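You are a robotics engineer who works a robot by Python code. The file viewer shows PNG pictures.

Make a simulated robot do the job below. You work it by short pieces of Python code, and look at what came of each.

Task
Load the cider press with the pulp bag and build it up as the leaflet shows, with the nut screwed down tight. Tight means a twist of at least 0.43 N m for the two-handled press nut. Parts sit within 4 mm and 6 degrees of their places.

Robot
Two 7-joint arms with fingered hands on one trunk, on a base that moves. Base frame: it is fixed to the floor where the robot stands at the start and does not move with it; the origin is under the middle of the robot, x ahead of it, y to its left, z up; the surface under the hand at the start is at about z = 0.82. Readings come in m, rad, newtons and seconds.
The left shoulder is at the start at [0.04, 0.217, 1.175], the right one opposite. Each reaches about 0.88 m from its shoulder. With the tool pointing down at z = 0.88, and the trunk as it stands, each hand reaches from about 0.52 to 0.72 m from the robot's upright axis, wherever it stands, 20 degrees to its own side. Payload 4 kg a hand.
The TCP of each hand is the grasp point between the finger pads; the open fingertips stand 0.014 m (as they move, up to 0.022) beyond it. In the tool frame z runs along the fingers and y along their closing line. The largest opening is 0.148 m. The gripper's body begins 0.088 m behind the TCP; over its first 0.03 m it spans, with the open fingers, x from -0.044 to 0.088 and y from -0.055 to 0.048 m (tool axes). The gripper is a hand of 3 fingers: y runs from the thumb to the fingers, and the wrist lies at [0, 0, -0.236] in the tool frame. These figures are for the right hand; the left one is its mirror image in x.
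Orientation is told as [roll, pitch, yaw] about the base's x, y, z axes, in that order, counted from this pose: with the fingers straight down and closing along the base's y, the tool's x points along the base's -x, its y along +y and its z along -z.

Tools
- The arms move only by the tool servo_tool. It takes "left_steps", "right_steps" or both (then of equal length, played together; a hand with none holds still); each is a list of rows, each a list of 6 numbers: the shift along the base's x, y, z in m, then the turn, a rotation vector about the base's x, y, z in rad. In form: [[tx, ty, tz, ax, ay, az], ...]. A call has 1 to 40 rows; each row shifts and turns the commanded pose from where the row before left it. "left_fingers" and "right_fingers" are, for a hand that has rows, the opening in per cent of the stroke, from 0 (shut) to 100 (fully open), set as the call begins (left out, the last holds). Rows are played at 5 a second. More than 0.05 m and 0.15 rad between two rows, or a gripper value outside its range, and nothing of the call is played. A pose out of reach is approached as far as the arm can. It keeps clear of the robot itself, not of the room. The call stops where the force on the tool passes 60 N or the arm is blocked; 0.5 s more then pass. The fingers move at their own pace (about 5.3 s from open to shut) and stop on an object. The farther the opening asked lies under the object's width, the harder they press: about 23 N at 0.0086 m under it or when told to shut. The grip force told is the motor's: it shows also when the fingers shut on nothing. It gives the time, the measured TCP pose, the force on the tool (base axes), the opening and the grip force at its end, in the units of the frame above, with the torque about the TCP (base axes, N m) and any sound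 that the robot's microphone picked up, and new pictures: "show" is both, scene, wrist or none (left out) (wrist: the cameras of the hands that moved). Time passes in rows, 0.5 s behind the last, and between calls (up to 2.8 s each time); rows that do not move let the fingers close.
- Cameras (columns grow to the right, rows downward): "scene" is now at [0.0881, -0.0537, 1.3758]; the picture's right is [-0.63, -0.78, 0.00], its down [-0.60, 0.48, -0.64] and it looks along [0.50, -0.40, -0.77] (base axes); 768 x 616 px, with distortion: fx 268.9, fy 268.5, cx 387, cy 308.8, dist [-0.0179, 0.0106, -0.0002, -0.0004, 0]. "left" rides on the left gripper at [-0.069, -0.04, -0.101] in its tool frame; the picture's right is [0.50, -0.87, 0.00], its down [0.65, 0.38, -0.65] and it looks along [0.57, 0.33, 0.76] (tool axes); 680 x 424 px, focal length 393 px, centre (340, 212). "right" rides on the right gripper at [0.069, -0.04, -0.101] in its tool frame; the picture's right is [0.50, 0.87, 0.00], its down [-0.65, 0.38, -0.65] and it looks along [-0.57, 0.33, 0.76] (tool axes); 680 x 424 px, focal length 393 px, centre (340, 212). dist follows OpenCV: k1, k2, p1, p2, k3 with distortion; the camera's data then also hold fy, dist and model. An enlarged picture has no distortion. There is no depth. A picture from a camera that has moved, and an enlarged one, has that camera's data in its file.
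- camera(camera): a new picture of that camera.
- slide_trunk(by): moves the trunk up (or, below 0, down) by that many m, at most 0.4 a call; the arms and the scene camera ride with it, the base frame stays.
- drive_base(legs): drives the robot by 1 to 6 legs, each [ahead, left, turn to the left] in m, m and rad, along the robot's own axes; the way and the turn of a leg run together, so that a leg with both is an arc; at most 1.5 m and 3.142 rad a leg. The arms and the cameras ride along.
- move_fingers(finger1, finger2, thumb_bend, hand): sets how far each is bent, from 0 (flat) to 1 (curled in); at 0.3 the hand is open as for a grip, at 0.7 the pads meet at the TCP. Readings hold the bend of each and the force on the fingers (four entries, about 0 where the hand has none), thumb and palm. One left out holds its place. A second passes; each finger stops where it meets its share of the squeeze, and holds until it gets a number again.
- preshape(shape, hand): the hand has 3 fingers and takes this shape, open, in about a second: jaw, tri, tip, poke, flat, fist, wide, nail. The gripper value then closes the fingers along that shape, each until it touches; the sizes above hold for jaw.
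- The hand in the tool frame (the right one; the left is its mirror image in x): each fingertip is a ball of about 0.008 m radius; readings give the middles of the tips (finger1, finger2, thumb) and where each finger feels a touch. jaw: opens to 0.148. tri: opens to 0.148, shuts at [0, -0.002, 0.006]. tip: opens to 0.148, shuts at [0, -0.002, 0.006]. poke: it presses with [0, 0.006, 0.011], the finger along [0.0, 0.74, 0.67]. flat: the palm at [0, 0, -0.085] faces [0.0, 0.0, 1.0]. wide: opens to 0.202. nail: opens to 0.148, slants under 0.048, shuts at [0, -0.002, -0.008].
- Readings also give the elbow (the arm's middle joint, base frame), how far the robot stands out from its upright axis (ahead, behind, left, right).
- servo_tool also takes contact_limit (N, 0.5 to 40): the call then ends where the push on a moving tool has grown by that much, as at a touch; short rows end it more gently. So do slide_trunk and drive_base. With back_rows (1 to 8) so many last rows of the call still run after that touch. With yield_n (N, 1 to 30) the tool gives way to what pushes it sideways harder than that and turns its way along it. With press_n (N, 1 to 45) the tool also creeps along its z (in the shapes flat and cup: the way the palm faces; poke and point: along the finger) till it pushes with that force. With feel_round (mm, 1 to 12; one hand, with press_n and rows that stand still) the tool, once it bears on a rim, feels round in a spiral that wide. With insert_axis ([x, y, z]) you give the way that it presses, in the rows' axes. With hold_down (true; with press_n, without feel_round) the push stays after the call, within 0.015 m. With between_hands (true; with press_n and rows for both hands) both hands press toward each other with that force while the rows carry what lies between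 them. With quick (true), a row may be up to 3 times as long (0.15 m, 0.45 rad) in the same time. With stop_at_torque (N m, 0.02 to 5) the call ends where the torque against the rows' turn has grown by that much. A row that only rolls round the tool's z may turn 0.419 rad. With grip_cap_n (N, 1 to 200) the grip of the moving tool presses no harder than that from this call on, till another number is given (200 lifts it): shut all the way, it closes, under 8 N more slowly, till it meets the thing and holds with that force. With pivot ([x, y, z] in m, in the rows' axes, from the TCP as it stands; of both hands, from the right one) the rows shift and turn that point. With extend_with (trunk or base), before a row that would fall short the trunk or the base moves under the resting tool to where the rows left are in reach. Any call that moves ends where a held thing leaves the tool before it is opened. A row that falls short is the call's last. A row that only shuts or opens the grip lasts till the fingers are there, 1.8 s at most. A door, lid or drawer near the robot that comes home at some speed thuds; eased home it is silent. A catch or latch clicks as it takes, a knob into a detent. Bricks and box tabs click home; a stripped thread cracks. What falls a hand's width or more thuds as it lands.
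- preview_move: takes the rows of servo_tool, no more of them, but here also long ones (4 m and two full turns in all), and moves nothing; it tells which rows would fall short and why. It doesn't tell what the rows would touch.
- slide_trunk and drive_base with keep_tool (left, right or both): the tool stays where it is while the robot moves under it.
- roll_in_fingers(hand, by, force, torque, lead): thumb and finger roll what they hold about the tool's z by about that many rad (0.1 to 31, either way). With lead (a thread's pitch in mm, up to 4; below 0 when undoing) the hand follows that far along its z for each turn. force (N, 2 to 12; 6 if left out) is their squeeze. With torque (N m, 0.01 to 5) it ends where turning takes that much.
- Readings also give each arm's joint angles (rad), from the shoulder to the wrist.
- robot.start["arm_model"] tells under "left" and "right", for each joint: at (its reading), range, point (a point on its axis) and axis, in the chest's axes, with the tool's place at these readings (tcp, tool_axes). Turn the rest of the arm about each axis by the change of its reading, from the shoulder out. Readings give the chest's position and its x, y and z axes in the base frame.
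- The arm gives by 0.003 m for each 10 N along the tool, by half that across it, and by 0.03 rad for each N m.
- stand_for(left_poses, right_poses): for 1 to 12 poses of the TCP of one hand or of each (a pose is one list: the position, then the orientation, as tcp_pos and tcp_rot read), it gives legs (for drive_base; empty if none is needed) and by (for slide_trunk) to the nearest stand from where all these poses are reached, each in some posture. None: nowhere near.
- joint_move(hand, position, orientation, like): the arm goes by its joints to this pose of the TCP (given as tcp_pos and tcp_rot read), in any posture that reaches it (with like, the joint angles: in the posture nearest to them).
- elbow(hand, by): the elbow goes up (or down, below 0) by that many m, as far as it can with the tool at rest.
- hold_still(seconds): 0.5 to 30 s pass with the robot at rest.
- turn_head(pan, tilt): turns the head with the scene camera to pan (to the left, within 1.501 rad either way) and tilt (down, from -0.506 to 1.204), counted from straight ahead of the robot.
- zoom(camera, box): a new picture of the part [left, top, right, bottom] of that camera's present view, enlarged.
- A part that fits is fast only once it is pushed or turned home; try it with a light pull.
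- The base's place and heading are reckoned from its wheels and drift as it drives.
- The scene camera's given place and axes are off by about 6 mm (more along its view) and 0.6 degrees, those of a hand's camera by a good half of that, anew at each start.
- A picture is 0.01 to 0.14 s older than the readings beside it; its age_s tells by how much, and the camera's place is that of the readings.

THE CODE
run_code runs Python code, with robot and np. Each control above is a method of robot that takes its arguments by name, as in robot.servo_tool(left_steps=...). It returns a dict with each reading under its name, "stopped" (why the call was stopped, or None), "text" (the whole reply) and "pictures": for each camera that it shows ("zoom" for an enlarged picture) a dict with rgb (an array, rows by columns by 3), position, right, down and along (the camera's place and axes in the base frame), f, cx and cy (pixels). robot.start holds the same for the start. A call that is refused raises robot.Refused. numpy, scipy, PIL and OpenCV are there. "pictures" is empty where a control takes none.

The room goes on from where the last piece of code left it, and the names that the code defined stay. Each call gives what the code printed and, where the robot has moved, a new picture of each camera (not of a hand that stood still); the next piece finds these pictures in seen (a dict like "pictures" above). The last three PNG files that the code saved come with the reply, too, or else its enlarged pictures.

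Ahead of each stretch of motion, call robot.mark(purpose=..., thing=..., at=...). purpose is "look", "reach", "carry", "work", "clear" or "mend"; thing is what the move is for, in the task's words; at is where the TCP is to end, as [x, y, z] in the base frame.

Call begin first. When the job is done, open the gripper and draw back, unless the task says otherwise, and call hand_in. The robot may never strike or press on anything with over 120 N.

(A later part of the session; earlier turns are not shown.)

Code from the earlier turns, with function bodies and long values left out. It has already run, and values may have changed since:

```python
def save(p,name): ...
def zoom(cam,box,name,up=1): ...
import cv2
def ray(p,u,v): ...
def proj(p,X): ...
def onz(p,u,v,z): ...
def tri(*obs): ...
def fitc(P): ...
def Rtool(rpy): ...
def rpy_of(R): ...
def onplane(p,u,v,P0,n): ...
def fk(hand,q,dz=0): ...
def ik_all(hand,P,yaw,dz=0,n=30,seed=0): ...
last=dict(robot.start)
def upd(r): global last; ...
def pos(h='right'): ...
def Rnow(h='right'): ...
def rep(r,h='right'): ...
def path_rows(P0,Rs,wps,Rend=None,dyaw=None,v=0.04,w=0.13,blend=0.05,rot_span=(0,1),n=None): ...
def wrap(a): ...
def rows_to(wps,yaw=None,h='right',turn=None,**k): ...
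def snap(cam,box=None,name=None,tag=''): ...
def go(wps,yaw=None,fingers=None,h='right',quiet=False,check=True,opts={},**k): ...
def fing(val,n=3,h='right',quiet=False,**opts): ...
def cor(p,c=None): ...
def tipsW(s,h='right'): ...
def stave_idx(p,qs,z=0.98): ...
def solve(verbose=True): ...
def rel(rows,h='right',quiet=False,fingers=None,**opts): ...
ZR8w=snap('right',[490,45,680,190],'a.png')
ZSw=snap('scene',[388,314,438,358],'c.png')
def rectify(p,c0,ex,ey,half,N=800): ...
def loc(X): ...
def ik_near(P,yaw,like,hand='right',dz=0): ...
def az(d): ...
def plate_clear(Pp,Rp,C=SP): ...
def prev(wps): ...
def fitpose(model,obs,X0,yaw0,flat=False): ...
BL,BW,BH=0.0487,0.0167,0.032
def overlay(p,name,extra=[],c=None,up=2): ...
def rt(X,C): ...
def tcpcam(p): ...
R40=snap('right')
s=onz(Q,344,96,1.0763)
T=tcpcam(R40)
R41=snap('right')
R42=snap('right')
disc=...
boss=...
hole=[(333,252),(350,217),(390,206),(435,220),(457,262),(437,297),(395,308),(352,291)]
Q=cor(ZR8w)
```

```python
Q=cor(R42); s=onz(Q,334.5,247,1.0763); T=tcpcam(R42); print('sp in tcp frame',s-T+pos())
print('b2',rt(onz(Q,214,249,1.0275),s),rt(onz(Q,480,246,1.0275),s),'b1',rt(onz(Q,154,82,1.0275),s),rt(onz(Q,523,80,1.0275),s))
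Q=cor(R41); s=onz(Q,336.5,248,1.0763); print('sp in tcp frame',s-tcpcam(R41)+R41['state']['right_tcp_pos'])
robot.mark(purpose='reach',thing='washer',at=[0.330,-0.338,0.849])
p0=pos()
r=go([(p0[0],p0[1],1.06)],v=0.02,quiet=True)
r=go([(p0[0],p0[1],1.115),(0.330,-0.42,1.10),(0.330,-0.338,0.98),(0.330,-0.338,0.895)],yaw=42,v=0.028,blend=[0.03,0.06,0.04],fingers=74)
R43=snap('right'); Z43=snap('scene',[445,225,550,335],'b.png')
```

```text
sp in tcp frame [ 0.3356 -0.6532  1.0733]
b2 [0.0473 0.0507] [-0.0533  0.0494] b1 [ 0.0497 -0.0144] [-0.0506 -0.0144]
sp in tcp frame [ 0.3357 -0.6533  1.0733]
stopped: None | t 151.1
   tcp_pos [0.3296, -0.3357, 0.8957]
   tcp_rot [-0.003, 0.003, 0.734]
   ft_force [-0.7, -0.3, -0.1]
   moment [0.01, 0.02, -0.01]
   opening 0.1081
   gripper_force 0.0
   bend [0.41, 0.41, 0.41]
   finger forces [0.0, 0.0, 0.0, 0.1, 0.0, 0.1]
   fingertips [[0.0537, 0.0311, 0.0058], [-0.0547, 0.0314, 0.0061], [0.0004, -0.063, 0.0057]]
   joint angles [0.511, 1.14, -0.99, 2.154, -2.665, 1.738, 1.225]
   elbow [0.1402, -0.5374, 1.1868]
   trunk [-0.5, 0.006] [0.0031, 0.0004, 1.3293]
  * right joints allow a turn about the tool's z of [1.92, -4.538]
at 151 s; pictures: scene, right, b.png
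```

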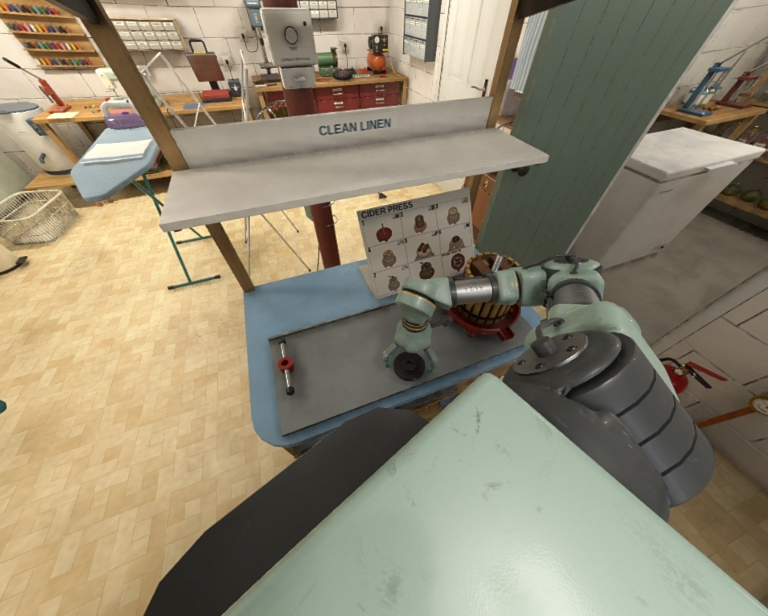

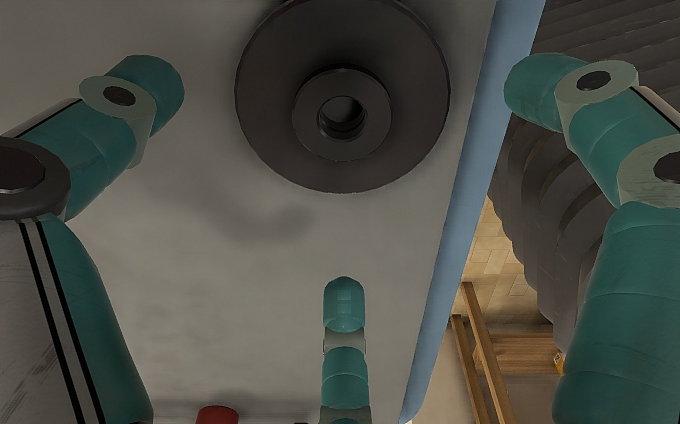

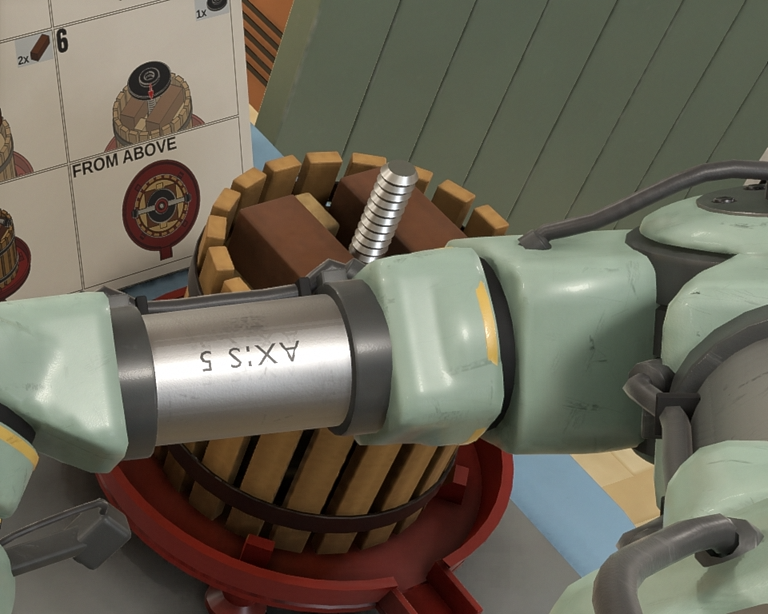

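```python
Q=cor(R43); T=tcpcam(R43)
c=fitc([onz(Q,*q,0.8425) for q in [(235,95),(246,140),(285,179),(341,193),(400,178),(438,140),(450,92),(436,40),(250,42)]]); print(c,onz(Q,342,119,0.8505),T)
d=np.r_[c[0],0]-T; g=pos()+d; print(d)
robot.mark(purpose='reach',thing='washer',at=[float(g[0]),float(g[1]),0.848])
r=go([(g[0],g[1],0.856)],yaw=42,v=0.012,quiet=True)
r=rel([(0,0,-0.0015)]*9,contact_limit=3)
R44=snap('right')
```

```text
(array([ 0.3274, -0.3366]), np.float64(0.045), 0.00032) [ 0.3276 -0.3365  0.8505] [ 0.3269 -0.3353  0.8965]
[ 0.0006 -0.0013 -0.8965]
stopped: stopped in row 9 (right hand): the force on the tool changed by as much as was asked; the commanded pose now lies on the row's line, as far along as the tool got | t 155.1
   tcp_pos [0.3295, -0.3377, 0.8479]
   tcp_rot [0.004, 0.001, 0.734]
   ft_force [-0.3, -0.2, 1.1]
   moment [0.0, 0.02, 0.01]
   opening 0.1083
   gripper_force 0.0
   bend [0.4, 0.41, 0.41]
   finger forces [0.9, 0.1, 0.0, 0.0, 0.0, 0.0]
   fingertips [[0.0537, 0.0311, 0.0058], [-0.0547, 0.0314, 0.0061], [0.0004, -0.063, 0.0057]]
   joint angles [0.435, 1.079, -1.002, 2.032, -2.693, 1.623, 1.222]
   elbow [0.1362, -0.5301, 1.1589]
   trunk [-0.5, 0.006] [0.0033, 0.0003, 1.3293]
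  * right_touch [[0.0565, 0.0327, 0.0149], None, None]
  * right joints allow a turn about the tool's z of [1.92, -4.887]
  * stopped in row 9 (right hand) the force on the tool changed by as much as was asked; the commanded pose now lies on the row's line, as far along as the tool got
at 155 s; pictures: scene, right
```

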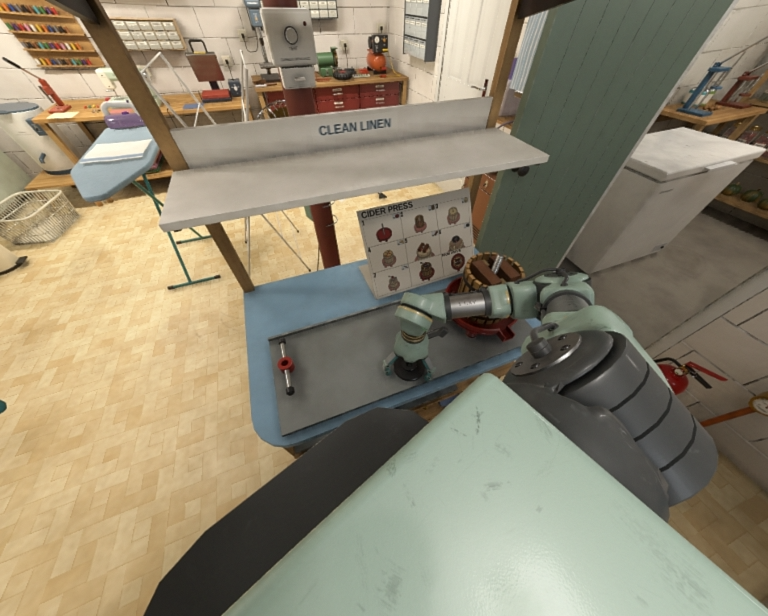

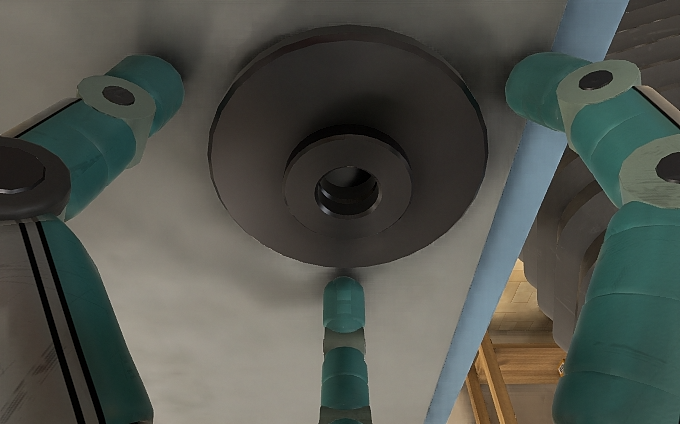

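```python
r=rel([(0,0,-0.0005),(0,0,0),(0,0,0)],fingers=45,grip_cap_n=14)
R45=snap('right')
```

```text
stopped: None | t 156.6
   tcp_pos [0.3299, -0.337, 0.846]
   tcp_rot [0.003, -0.001, 0.738]
   ft_force [-1.1, 1.4, 1.3]
   moment [0.07, 0.07, 0.01]
   opening 0.0869
   gripper_force 13.7
   bend [0.47, 0.48, 0.46]
   finger forces [11.6, 11.4, 0.0, 0.0, 8.5, 0.1]
   fingertips [[0.0437, 0.0245, 0.0066], [-0.0435, 0.0241, 0.0053], [0.0002, -0.0541, 0.0061]]
   joint angles [0.431, 1.082, -1.0, 2.033, -2.69, 1.618, 1.222]
   elbow [0.1385, -0.5288, 1.1615]
   trunk [-0.5, 0.006] [0.0027, 0.0009, 1.3293]
  * left_mean force [-0.14, 0.09, -0.25]
  * right_mean force [-1.28, 1.45, 1.82]
  * right_touch [[0.0411, 0.0207, 0.0076], [-0.0391, 0.0212, 0.0076], [0.0012, -0.0481, 0.006]]
  * right joints allow a turn about the tool's z of [1.92, -4.887]
at 157 s; pictures: scene, right
```

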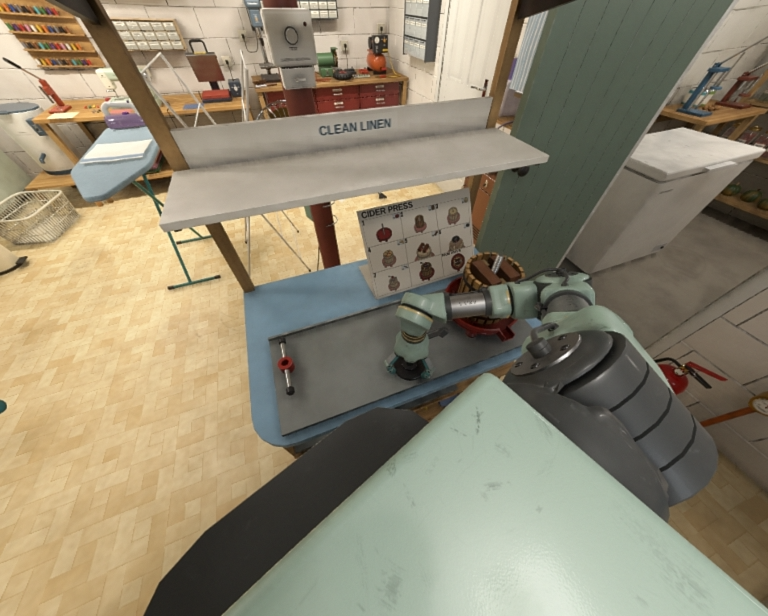

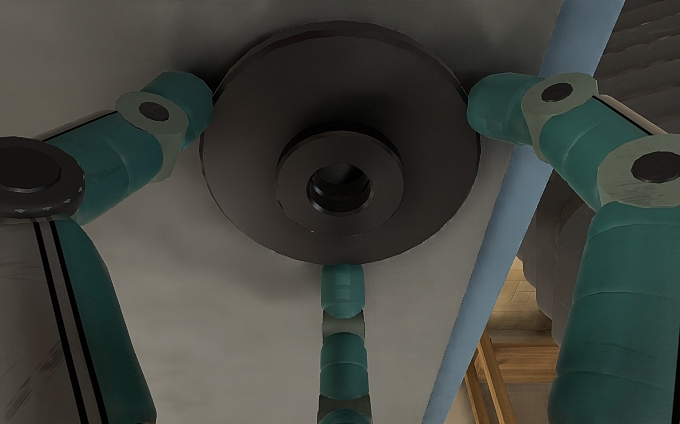

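```python
SPT=np.array([0.3355,-0.6532,0])
robot.mark(purpose='carry',thing='washer',at=[0.334,-0.652,1.041])
r=rel([(0,0,0.003),(0,0,0.006),(0,0,0.01),(0,0,0.01)])
tz=np.array(r['right_touch']); assert tz[:,2].max()<0.0105 and min(np.array(r['right_finger forces'])[[0,1,4]])>6
c=fitc(np.array(r['right_fingertips']))[0]; print(c)
g=SPT-Rnow()@np.r_[c,0]
r=go([(0.33,-0.345,1.105),(g[0],g[1],1.105)],yaw=42,v=0.024,blend=0.11)
R46=snap('right'); Z46=snap('scene',[465,220,545,300],'b.png')
```

```text
stopped: stopped in row 4 (right hand): the held thing left the tool; the commanded pose is now the measured one | t 157.9
   tcp_pos [0.3303, -0.3375, 0.8745]
   tcp_rot [0.001, -0.001, 0.736]
   ft_force [0.0, -0.3, -0.6]
   moment [0.02, 0.05, 0.0]
   opening 0.0646
   gripper_force 0.1
   bend [0.53, 0.52, 0.52]
   finger forces [0.1, 0.0, 0.0, 0.0, 0.0, 0.0]
   fingertips [[0.0344, 0.0194, 0.006], [-0.0367, 0.0199, 0.0067], [-0.0001, -0.041, 0.0057]]
   joint angles [0.471, 1.117, -0.988, 2.101, -2.672, 1.682, 1.222]
   elbow [0.1375, -0.5365, 1.1757]
   trunk [-0.5, 0.006] [0.0031, 0.0005, 1.3293]
  * right joints allow a turn about the tool's z of [1.92, -4.887]
  * stopped in row 4 (right hand) the held thing left the tool; the commanded pose is now the measured one
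Traceback (most recent call last):
  File "code86", line 5, in <module>
    tz=np.array(r['right_touch']); assert tz[:,2].max()<0.0105 and min(np.array(r['right_finger forces'])[[0,1,4]])>6
                ~^^^^^^^^^^^^^^^
KeyError: 'right_touch'
at 158 s; pictures: scene, right
```

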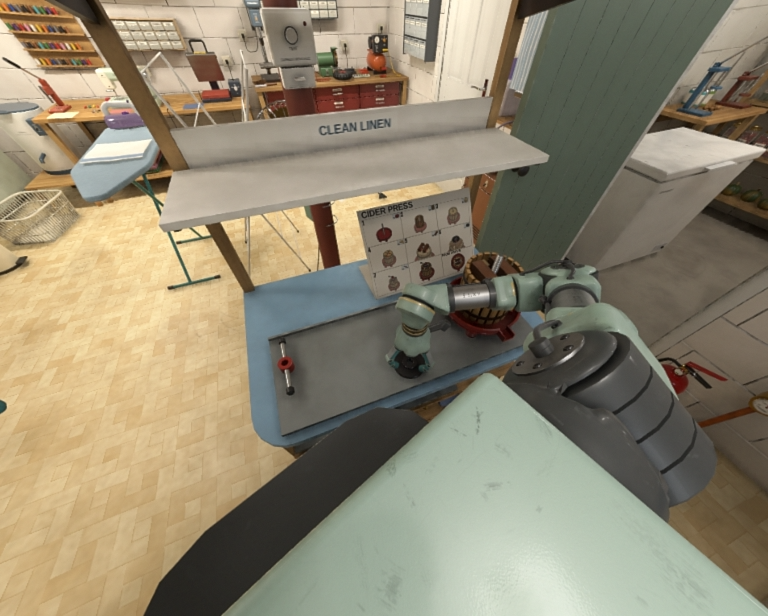

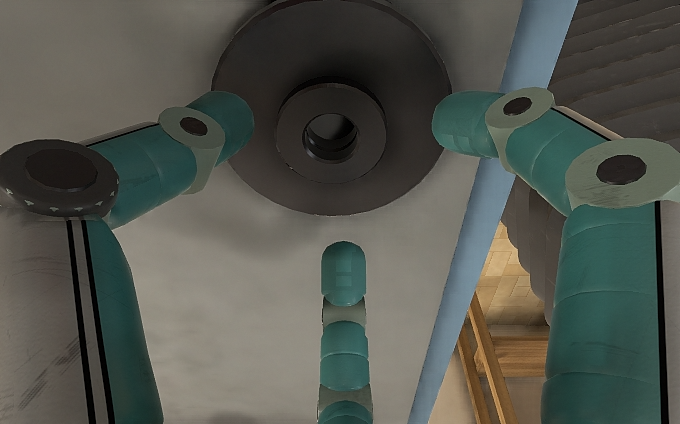

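```python
robot.mark(purpose='mend',thing='washer',at=[0.334,-0.338,0.846])
R47=snap('right')
Q=cor(R47); T=tcpcam(R47); w=onz(Q,330.5,138,0.8505); print(w,T,w-T)
r=upd(robot.preshape(shape='nail',hand='right')); rep(r)
R48=snap('right',None,'a.png')
```

```text
[ 0.333  -0.342   0.8505] [ 0.3286 -0.3369  0.8758] [ 0.0044 -0.0051 -0.0253]
stopped: None | t 158.8
   tcp_pos [0.3301, -0.3375, 0.8745]
   tcp_rot [0.003, 0.0, 0.736]
   ft_force [0.2, -0.3, 0.8]
   moment [0.03, -0.02, 0.01]
   opening 0.141
   gripper_force 0.1
   bend [0.3, 0.3, 0.32]
   finger forces [0.1, 0.0, 0.1, 0.0, 0.0, 0.0]
   fingertips [[0.0697, 0.0411, 0.0063], [-0.0706, 0.0411, 0.0054], [0.0001, -0.0804, 0.0071]]
   joint angles [0.471, 1.117, -0.988, 2.101, -2.672, 1.682, 1.222]
   elbow [0.1375, -0.5365, 1.1757]
   trunk [-0.5, 0.006] [0.0031, 0.0005, 1.3293]
at 159 s; pictures: scene, right, a.png
```

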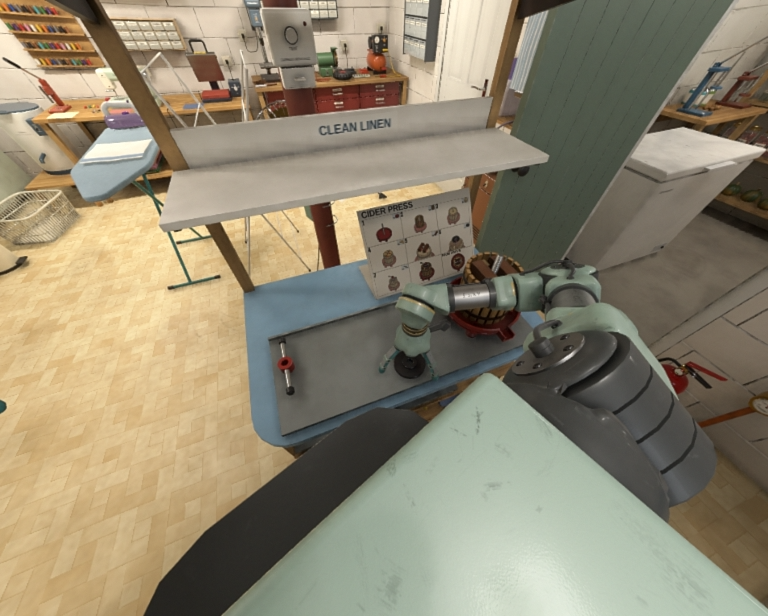

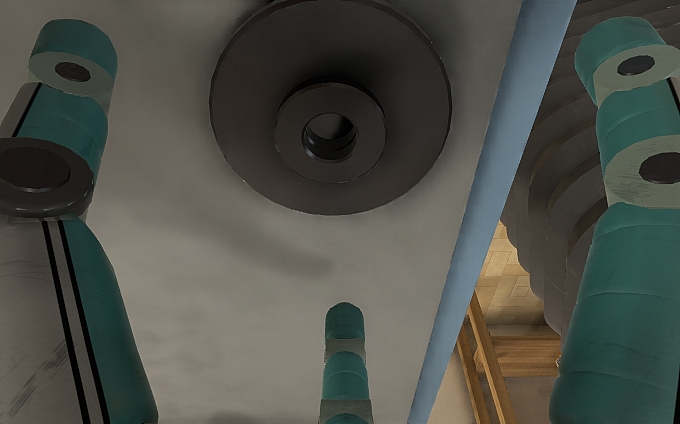

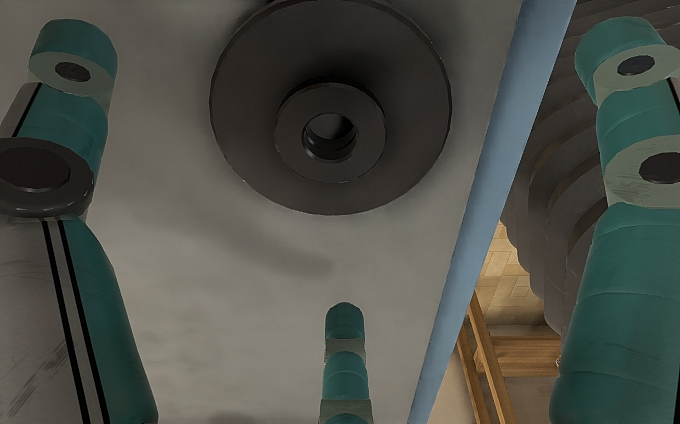

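```python
r=rel([(0.0044/6,-0.0051/6,-0.0015)]*6+[(0,0,0)]*11,fingers=32.5,grip_cap_n=200)
R49=snap('right',None,'a.png'); Z49=snap('scene',[375,325,445,390],'b.png')
```

```text
stopped: None | t 162.5
   tcp_pos [0.3336, -0.3421, 0.8663]
   tcp_rot [0.003, 0.0, 0.736]
   ft_force [0.1, 0.3, 0.0]
   moment [0.02, -0.01, -0.03]
   opening 0.0489
   gripper_force 0.1
   bend [0.61, 0.61, 0.5]
   finger forces [0.0, 0.0, 0.0, 0.0, 0.1, 0.0]
   fingertips [[0.0273, 0.0158, -0.0082], [-0.0282, 0.0161, -0.0087], [-0.0004, -0.0316, -0.008]]
   joint angles [0.463, 1.11, -0.986, 2.063, -2.665, 1.655, 1.206]
   elbow [0.138, -0.5349, 1.175]
   trunk [-0.5, 0.006] [0.0031, 0.0004, 1.3293]
  * left_mean force [-0.08, 0.06, 0.03]
  * right_mean force [0.19, -0.03, -0.05]
  * right joints allow a turn about the tool's z of [2.094, -4.887]
at 163 s; pictures: scene, right, a.png, b.png
```

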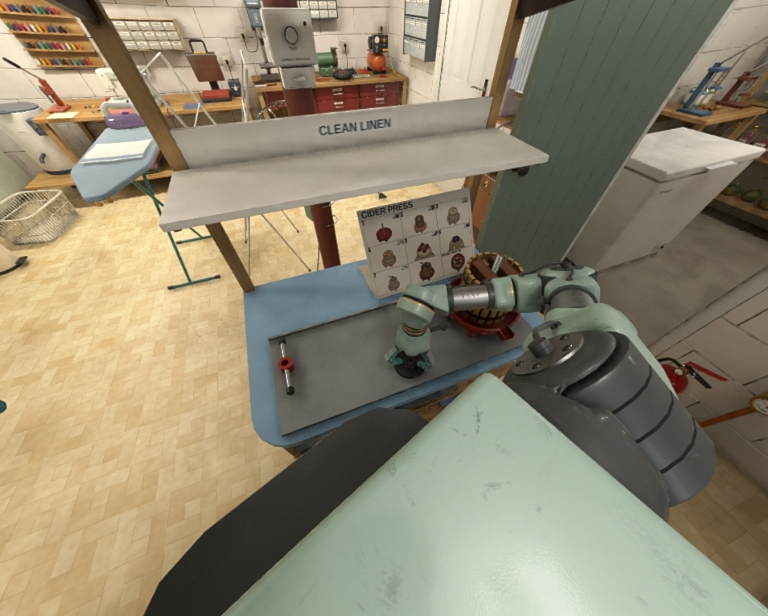

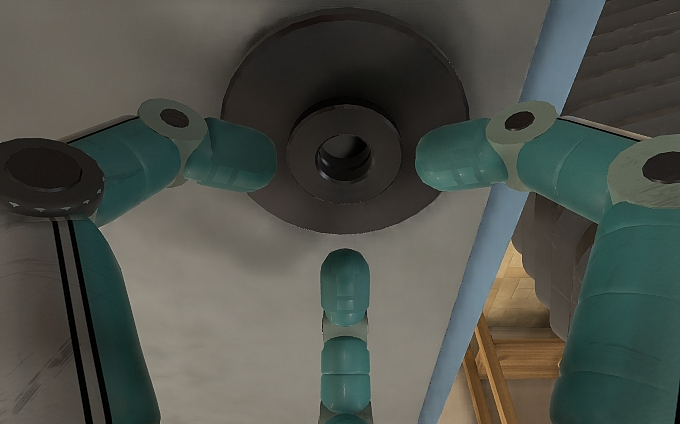

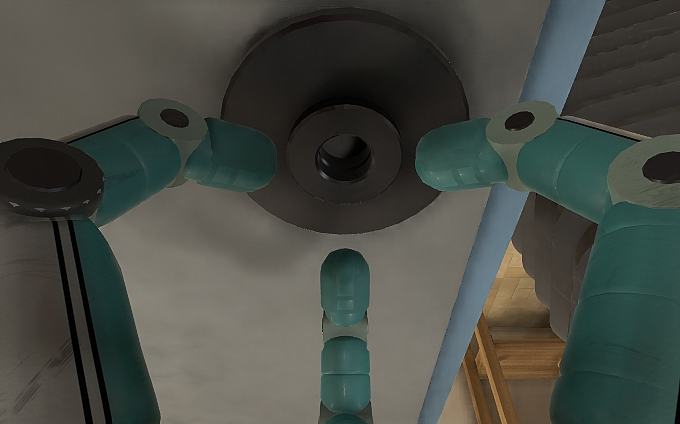

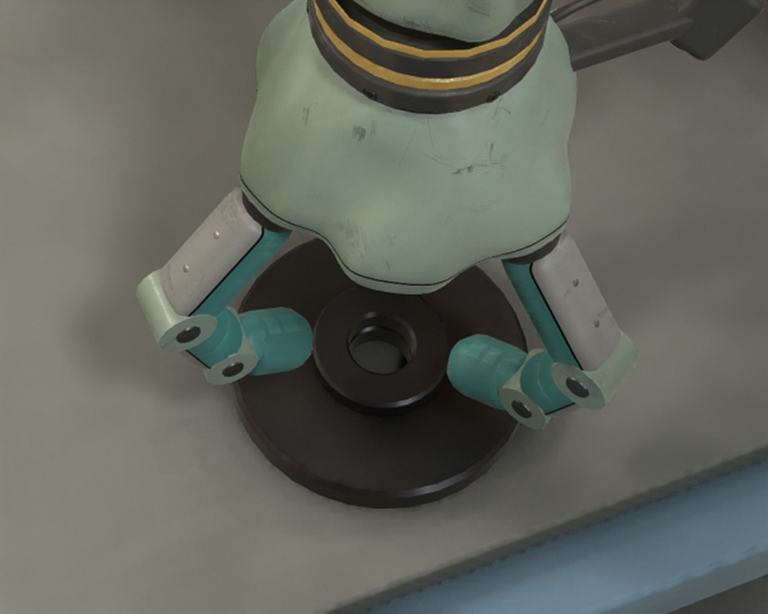

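```python
r=rel([(0,0,-0.005)]*3+[(0,0,-0.0015)]*9,contact_limit=3)
r=rel([(0,0,0)]*5,fingers=10,grip_cap_n=16,press_n=5)
R50=snap('right',None,'a.png'); Z50=snap('scene',[375,325,445,390],'b.png')
```

```text
stopped: stopped in row 12 (right hand): the force on the tool changed by as much as was asked; the commanded pose now lies on the row's line, as far along as the tool got | t 165.5
   tcp_pos [0.3338, -0.3416, 0.8415]
   tcp_rot [0.003, 0.0, 0.736]
   ft_force [-0.4, -0.3, 3.1]
   moment [0.05, 0.06, 0.02]
   opening 0.0486
   gripper_force 0.0
   bend [0.61, 0.61, 0.49]
   finger forces [1.4, 0.9, 0.0, 0.1, 0.1, 0.1]
   fingertips [[0.0273, 0.0158, -0.0082], [-0.0264, 0.0169, -0.0083], [-0.0004, -0.0316, -0.008]]
   joint angles [0.429, 1.077, -0.995, 2.002, -2.683, 1.604, 1.204]
   elbow [0.1371, -0.526, 1.1614]
   trunk [-0.5, 0.006] [0.0031, 0.0004, 1.3293]
  * right_touch [[0.0237, 0.014, 0.0], [-0.0252, 0.0127, -0.0002], None]
  * right joints allow a turn about the tool's z of [1.92, -4.887]
  * stopped in row 12 (right hand) the force on the tool changed by as much as was asked; the commanded pose now lies on the row's line, as far along as the tool got
stopped: None | t 167.0
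   tcp_pos [0.334, -0.3415, 0.8413]
   tcp_rot [0.002, 0.0, 0.74]
   ft_force [-1.0, 0.6, 4.5]
   moment [0.0, 0.02, 0.06]
   opening 0.0359
   gripper_force 15.5
   bend [0.64, 0.66, 0.54]
   finger forces [15.0, 13.4, 0.0, 0.1, 14.7, 0.0]
   fingertips [[0.0234, 0.0133, -0.0089], [-0.0209, 0.0135, -0.0088], [0.0001, -0.0262, -0.0075]]
   joint angles [0.429, 1.077, -0.995, 2.0, -2.681, 1.6, 1.201]
   elbow [0.1371, -0.526, 1.1614]
   trunk [-0.5, 0.006] [0.0042, 0.0007, 1.3304]
  * left_mean force [-0.09, -0.05, -0.59]
  * right_mean force [0.21, 0.38, 2.97]
  * right_touch [[0.0189, 0.0117, -0.0055], [-0.0172, 0.0099, -0.0067], [0.0015, -0.0202, -0.006]]
  * right joints allow a turn about the tool's z of [1.92, -4.887]
at 167 s; pictures: scene, right, a.png, b.png
```

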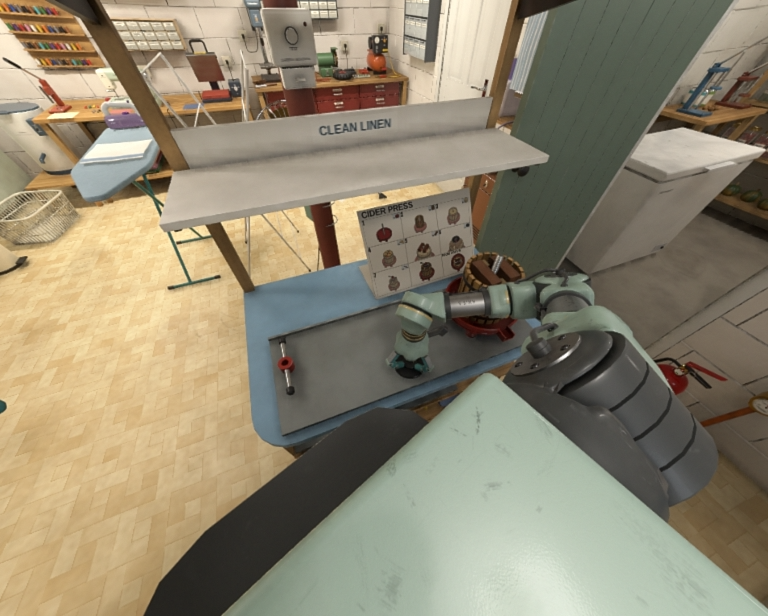

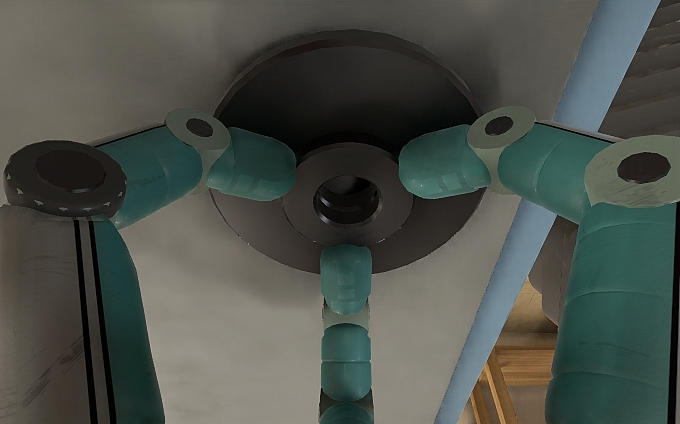

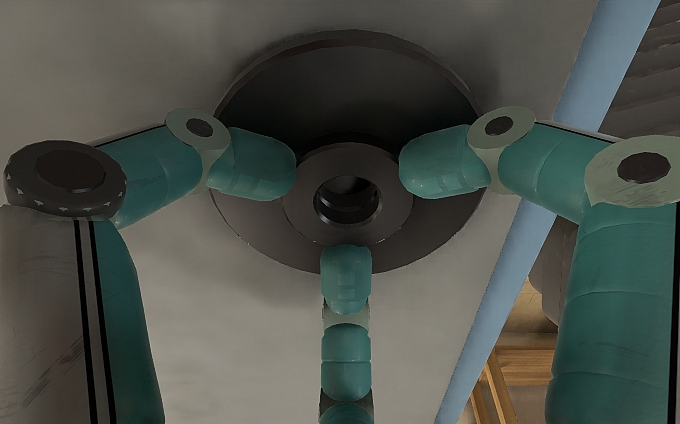

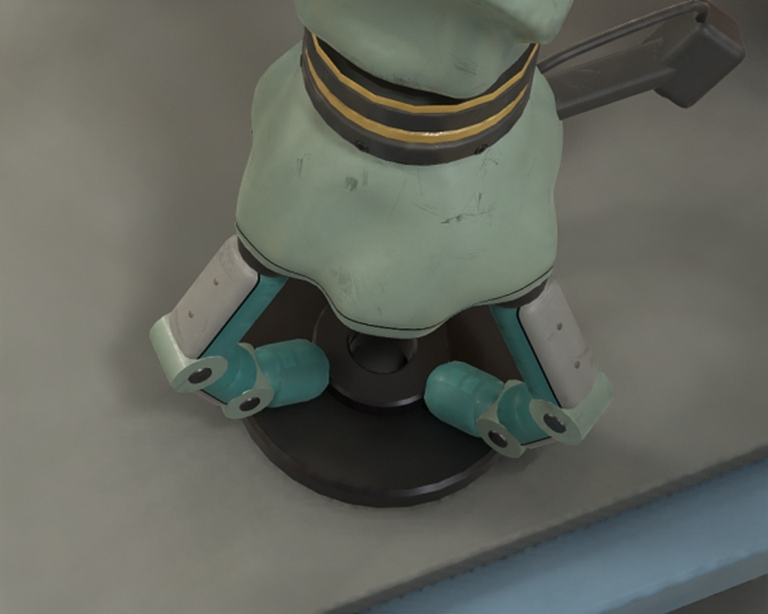

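```python
r=rel([(0,0,0.0015)]*4+[(0,0,0)]*2)
R51=snap('right',None,'a.png')
```

```text
stopped: None | t 168.3
   tcp_pos [0.3355, -0.3437, 0.8457]
   tcp_rot [0.004, -0.001, 0.734]
   ft_force [-0.5, 0.9, -3.2]
   moment [0.07, 0.06, 0.02]
   opening 0.0348
   gripper_force 15.8
   bend [0.65, 0.66, 0.54]
   finger forces [12.5, 12.6, 0.0, 0.0, 15.1, 0.0]
   fingertips [[0.0237, 0.0128, -0.0082], [-0.0215, 0.0126, -0.0096], [0.0001, -0.0262, -0.0075]]
   joint angles [0.431, 1.082, -0.991, 2.009, -2.677, 1.607, 1.203]
   elbow [0.14, -0.5285, 1.1582]
   trunk [-0.5, 0.006] [0.0046, -0.0014, 1.3297]
  * left_mean force [-0.3, 0.11, -0.01]
  * right_mean force [-0.35, 0.11, -3.77]
  * right_touch [[0.0181, 0.0115, -0.0033], [-0.0189, 0.0086, -0.0039], [0.0018, -0.0218, -0.0041]]
  * right joints allow a turn about the tool's z of [1.92, -4.887]
at 168 s; pictures: scene, a.png
```

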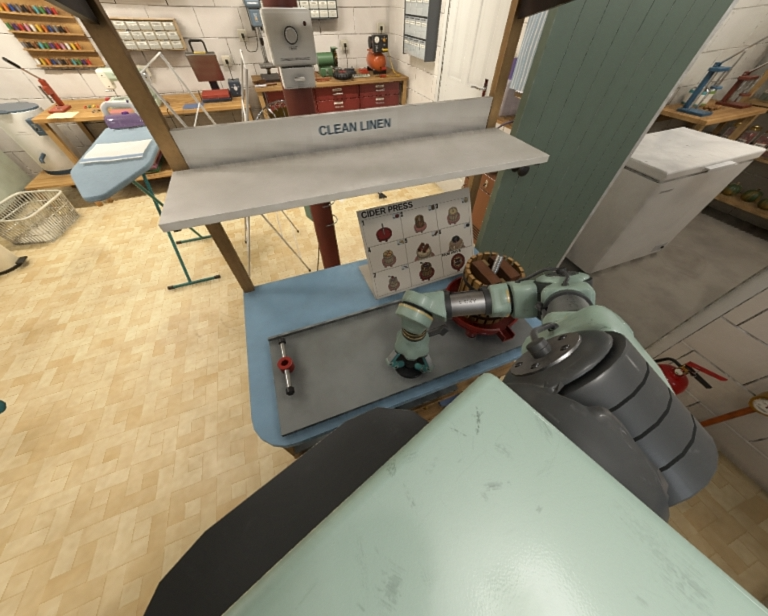

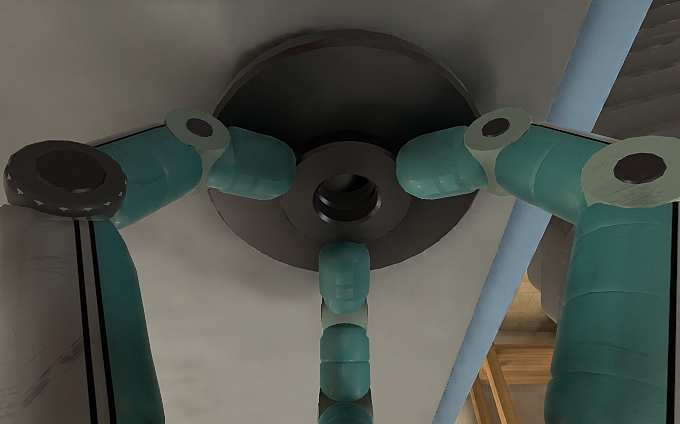

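```python
robot.mark(purpose='carry',thing='washer',at=[0.3355,-0.653,1.036])
Za=snap('right',[290,150,410,250])
r=rel([(0,-0.002,0.002)]+[(0,-0.004,0.002)]*4)
Zb=snap('right',[290,150,410,250],'a.png')
def shift(a,b,box=None):
    A=cv2.cvtColor(a['rgb'],cv2.COLOR_RGB2GRAY).astype(np.float32); B=cv2.cvtColor(b['rgb'],cv2.COLOR_RGB2GRAY).astype(np.float32)
    if box: A=A[box[1]:box[3],box[0]:box[2]]; B=B[box[1]:box[3],box[0]:box[2]]
    A=cv2.GaussianBlur(A,(0,0),2); B=cv2.GaussianBlur(B,(0,0),2)
    cc,W=cv2.findTransformECC(A,B,np.eye(2,3,dtype=np.float32),cv2.MOTION_TRANSLATION); return W[:,2],cc
print(shift(Za,Zb,(170,80,500,330)),Za['f'])
```

```text
stopped: None | t 170.0
   tcp_pos [0.3339, -0.3608, 0.8561]
   tcp_rot [0.004, -0.001, 0.734]
   ft_force [-0.4, 0.4, -4.6]
   moment [0.02, 0.02, -0.01]
   opening 0.0341
   gripper_force 16.3
   bend [0.65, 0.65, 0.54]
   finger forces [11.9, 12.4, 0.0, 0.0, 15.5, 0.1]
   fingertips [[0.0226, 0.013, -0.008], [-0.0217, 0.0122, -0.0082], [-0.0001, -0.0245, -0.0081]]
   joint angles [0.428, 1.133, -0.969, 2.014, -2.628, 1.587, 1.176]
   elbow [0.1296, -0.5362, 1.1782]
   trunk [-0.5, 0.006] [0.0048, -0.0017, 1.3297]
  * right_touch [[0.0186, 0.0125, -0.0009], [-0.0182, 0.0087, -0.0011], [0.0012, -0.0207, -0.0029]]
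  * right joints allow a turn about the tool's z of [2.094, -4.538]
(array([-0.5158, -5.5599], dtype=float32), 0.8774918605518779) 1667.4
at 170 s; pictures: scene, right, a.png
```

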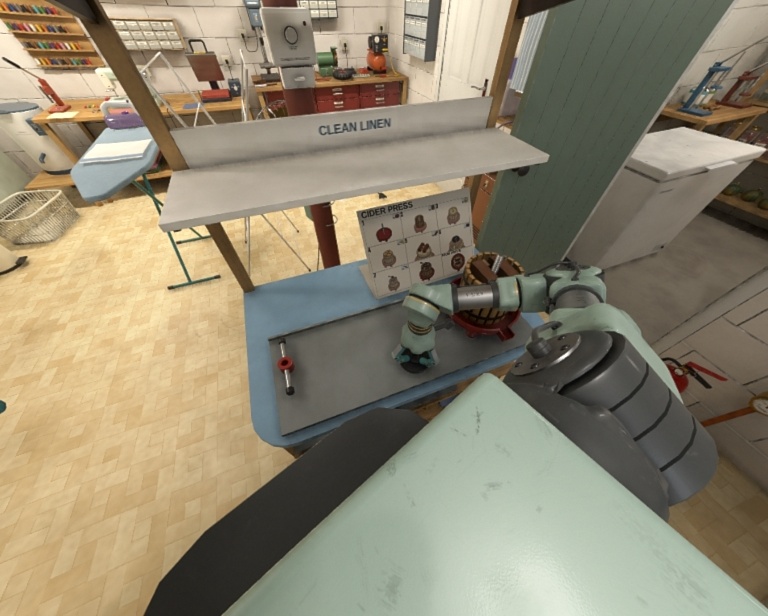

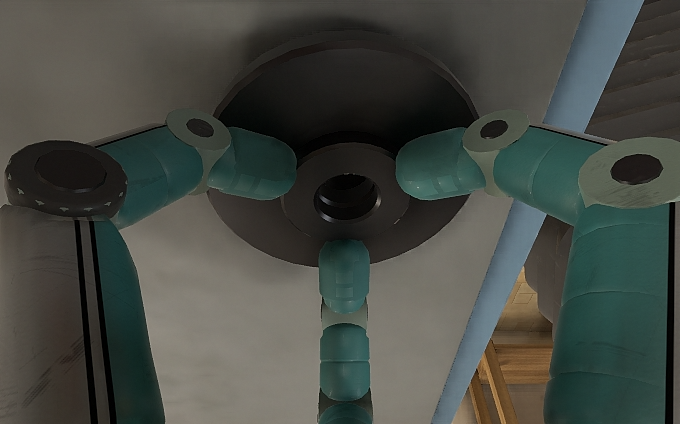

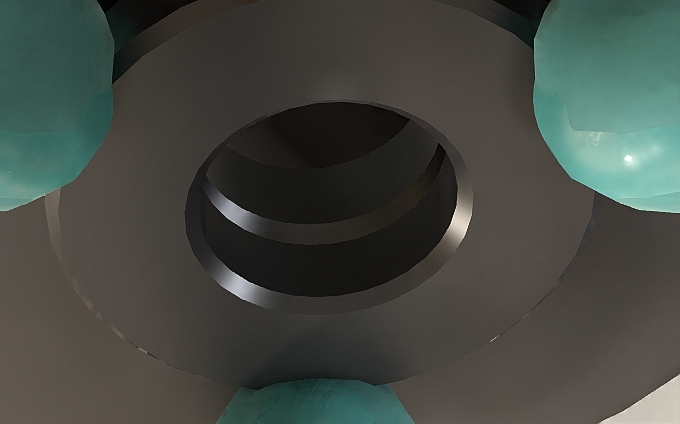

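```python
r=rel([(0,-0.004,0.001)]+[(0,-0.008,0.001)]*4)
Zc=snap('right',[290,150,410,250],'a.png')
print(shift(Zb,Zc,(170,80,500,330)))
```

```text
stopped: None | t 171.6
   tcp_pos [0.3347, -0.3974, 0.8609]
   tcp_rot [0.004, -0.003, 0.734]
   ft_force [0.0, 0.3, -5.7]
   moment [0.0, -0.02, 0.02]
   opening 0.0341
   gripper_force 15.7
   bend [0.65, 0.65, 0.54]
   finger forces [12.8, 11.3, 0.0, 0.0, 16.0, 0.1]
   fingertips [[0.0231, 0.0132, -0.0086], [-0.0218, 0.0128, -0.008], [-0.0001, -0.0245, -0.0081]]
   joint angles [0.401, 1.203, -0.932, 1.967, -2.539, 1.51, 1.112]
   elbow [0.1184, -0.5468, 1.1968]
   trunk [-0.5, 0.006] [0.0047, -0.0019, 1.3297]
  * right_touch [[0.0184, 0.012, -0.0016], [-0.0179, 0.0091, -0.0007], [0.0021, -0.0206, -0.0026]]
  * right joints allow a turn about the tool's z of [2.269, -4.363]
(array([ 0.9965, -1.3053], dtype=float32), 0.9336595777900338)
at 172 s; pictures: scene, right, a.png
```

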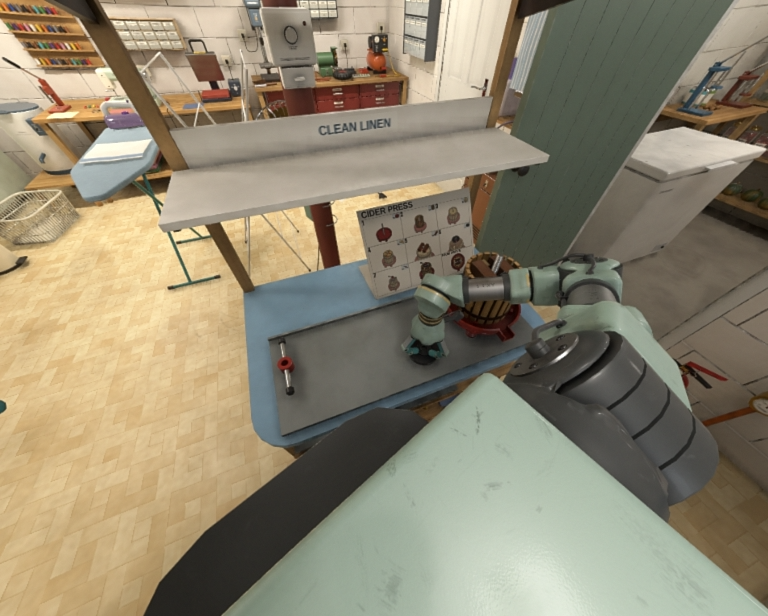

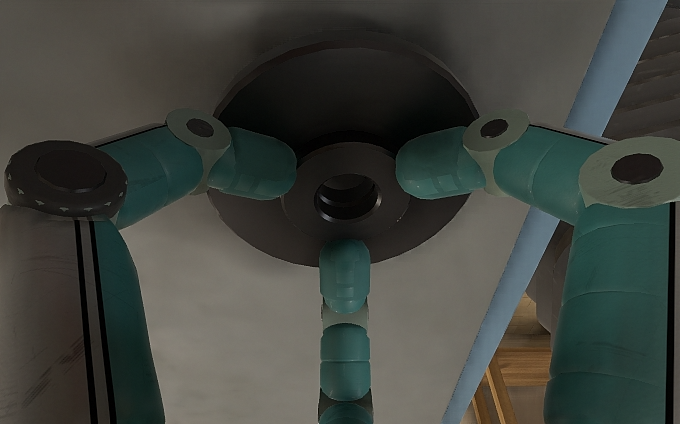

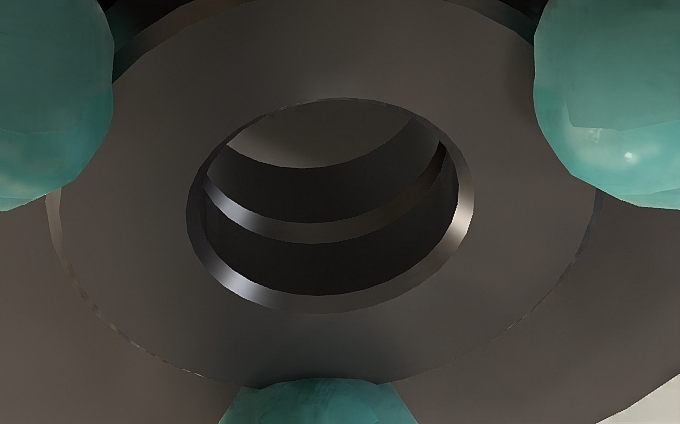

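```python
T=tcpcam(Zc); hole=[(186,220),(215,150),(280,108),(350,98),(420,116),(466,165),(470,225),(430,280),(330,313),(230,288)]
for dz in [0.005,0.0065,0.008]:
    c=fitc([onz(cor(Zc),*q,T[2]+dz) for q in hole]); print(dz,c[0]-T[:2],c[1])
c=Rnow()@np.r_[fitc(np.array(last['right_touch']))[0],0]; print(c)
g=SPT-c
r=go([(0.335,-0.42,1.104),(g[0],g[1]+0.02,1.104),(g[0],g[1],1.098)],yaw=42,v=0.022,blend=[0.1,0.01])
R52=snap('right'); Zd=snap('right',[290,150,410,250],'a.png'); Z52=snap('scene',[465,220,545,300],'b.png')
```

```text
0.005 [-0.0004  0.0007] 0.0104
0.0065 [-0.0007 -0.0005] 0.0102
0.008 [-0.0011 -0.0016] 0.0101
[-0.001  -0.0005 -0.    ]
stopped: None | t 177.3
   tcp_pos [0.3361, -0.6525, 1.0972]
   tcp_rot [-0.002, 0.005, 0.736]
   ft_force [0.1, 0.6, -4.5]
   moment [-0.03, -0.01, -0.01]
   opening 0.0339
   gripper_force 15.5
   bend [0.64, 0.66, 0.54]
   finger forces [12.8, 11.3, 0.0, 0.0, 20.8, 0.0]
   fingertips [[0.0231, 0.0132, -0.0086], [-0.0207, 0.013, -0.0083], [-0.0001, -0.0245, -0.0081]]
   joint angles [0.698, 1.611, -0.721, 1.464, -2.145, 1.881, 0.099]
   elbow [0.0616, -0.5803, 1.3403]
   trunk [-0.5, 0.006] [0.0036, -0.0033, 1.3289]
  * right_touch [[0.019, 0.0108, -0.0004], [-0.0168, 0.0099, -0.001], [0.0021, -0.0209, -0.0021]]
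  * right joints allow a turn about the tool's z of [2.793, -2.967]
at 177 s; pictures: scene, right, a.png, b.png
```

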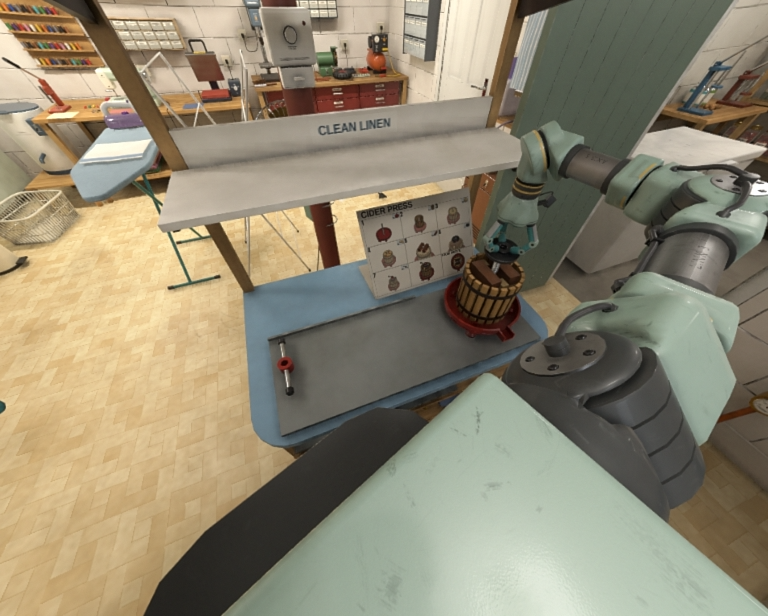

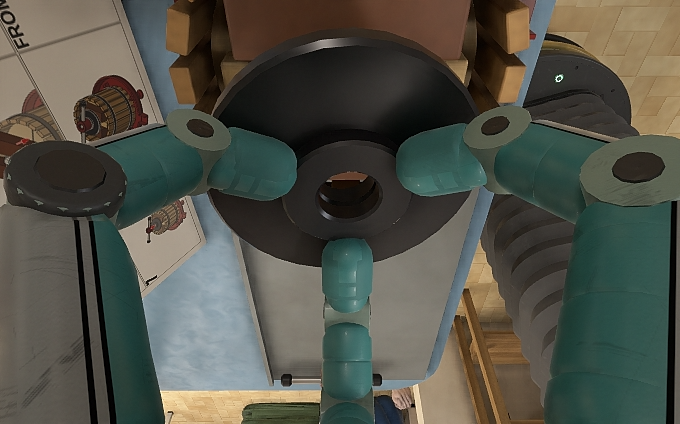

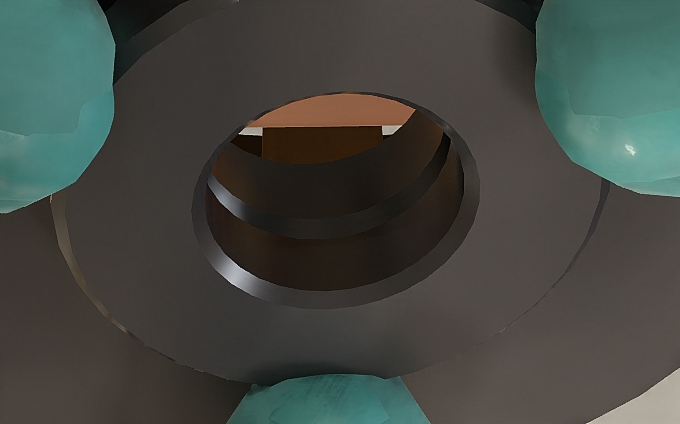

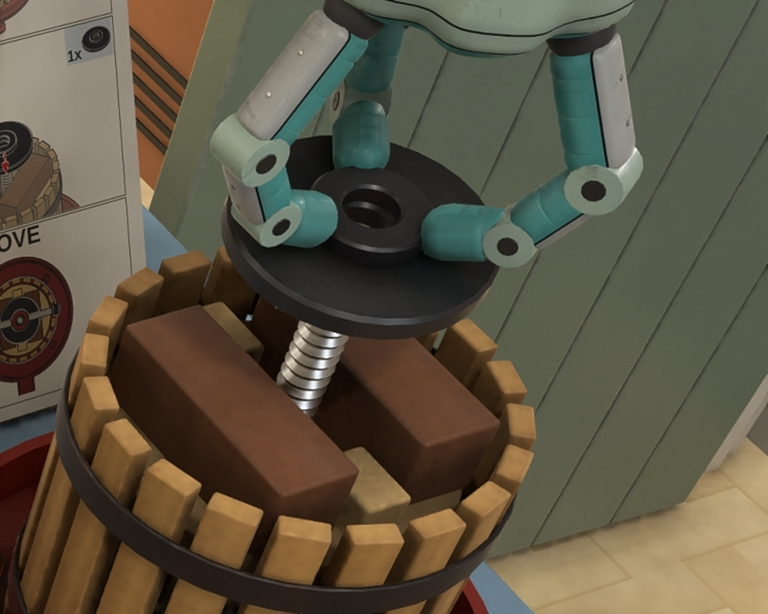

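```python
Q=cor(Z52)
S_=np.array([0.3342,-0.653,0])
for z in [1.101,1.103,1.105]: print(z,onz(Q,371.5,208,z)-S_)
o,d=ray(Q,316,352); n=np.array([-d[1],d[0],0]); n/=np.linalg.norm(n); print('spindle lateral',(S_-o)@n, 'hole lateral',(onz(Q,371.5,208,1.103)-o)@n,n)
for z in [1.026,1.028]:
  for qs in ([(125,326),(200,304),(278,500),(360,469)],[(422,448),(499,422)]):
    P=np.array([rt(onz(Q,*q,z),S_) for q in qs]); print(z,P.round(4).tolist(),P.mean(0))
print('basket',fitc([onz(Q,*q,1.021) for q in [(184,266),(139,286),(107,316),(94,352),(99,395),(124,440),(171,481),(232,514),(301,534),(372,539),(435,526),(483,501),(512,465),(517,423),(502,379),(471,337)]]))
```

```text
1.101 [ 0.0008 -0.0006  1.101 ]
1.103 [-0.0003  0.0022  1.103 ]
1.105 [-0.0014  0.005   1.105 ]
spindle lateral 0.0009257799705462609 hole lateral 0.001488341940739637 [0.9259 0.3777 0.    ]
1.026 [[0.0475, 0.0463], [0.0481, 0.0125], [-0.0509, 0.0475], [-0.0485, 0.0111]] [-0.0009  0.0293]
1.026 [[-0.0476, -0.0163], [-0.0466, -0.0511]] [-0.0471 -0.0337]
1.028 [[0.0457, 0.0481], [0.0463, 0.0144], [-0.0523, 0.0492], [-0.0499, 0.013]] [-0.0026  0.0312]
1.028 [[-0.0491, -0.0143], [-0.0481, -0.0489]] [-0.0486 -0.0316]
basket (array([ 0.3323, -0.6523]), np.float64(0.0765), 0.00045)
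at 177 s; pictures: none, as the robot has not moved
```

```python
r=rel([(0,-0.0005,-0.004),(0,0,-0.004)]+[(0,0,-0.002)]*5+[(0,0,-0.005)]*7+[(0,0,-0.002)]*6,contact_limit=5)
R53=snap('right'); Z53=snap('scene',[455,230,535,310],'b.png')
```

```text
stopped: stopped in row 17 (right hand): the force on the tool changed by as much as was asked; the commanded pose now lies on the row's line, as far along as the tool got | t 181.3
   tcp_pos [0.3353, -0.6533, 1.0447]
   tcp_rot [0.003, 0.006, 0.736]
   ft_force [0.5, 0.9, -2.4]
   moment [0.09, 0.08, 0.01]
   opening 0.0344
   gripper_force 16.1
   bend [0.65, 0.66, 0.54]
   finger forces [12.8, 12.6, 0.0, 0.1, 16.0, 0.0]
   fingertips [[0.0234, 0.0123, -0.0092], [-0.0223, 0.0117, -0.0079], [-0.0003, -0.0263, -0.0064]]
   joint angles [0.625, 1.59, -0.803, 1.445, -2.042, 1.676, 0.187]
   elbow [0.0663, -0.5819, 1.3318]
   trunk [-0.5, 0.006] [0.0034, -0.003, 1.3289]
  * right_touch [[0.0184, 0.0107, -0.0018], [-0.018, 0.0091, -0.0002], [0.0018, -0.0219, -0.0029]]
  * right joints allow a turn about the tool's z of [2.793, -3.142]
  * stopped in row 17 (right hand) the force on the tool changed by as much as was asked; the commanded pose now lies on the row's line, as far along as the tool got
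at 181 s; pictures: scene, right, b.png
```

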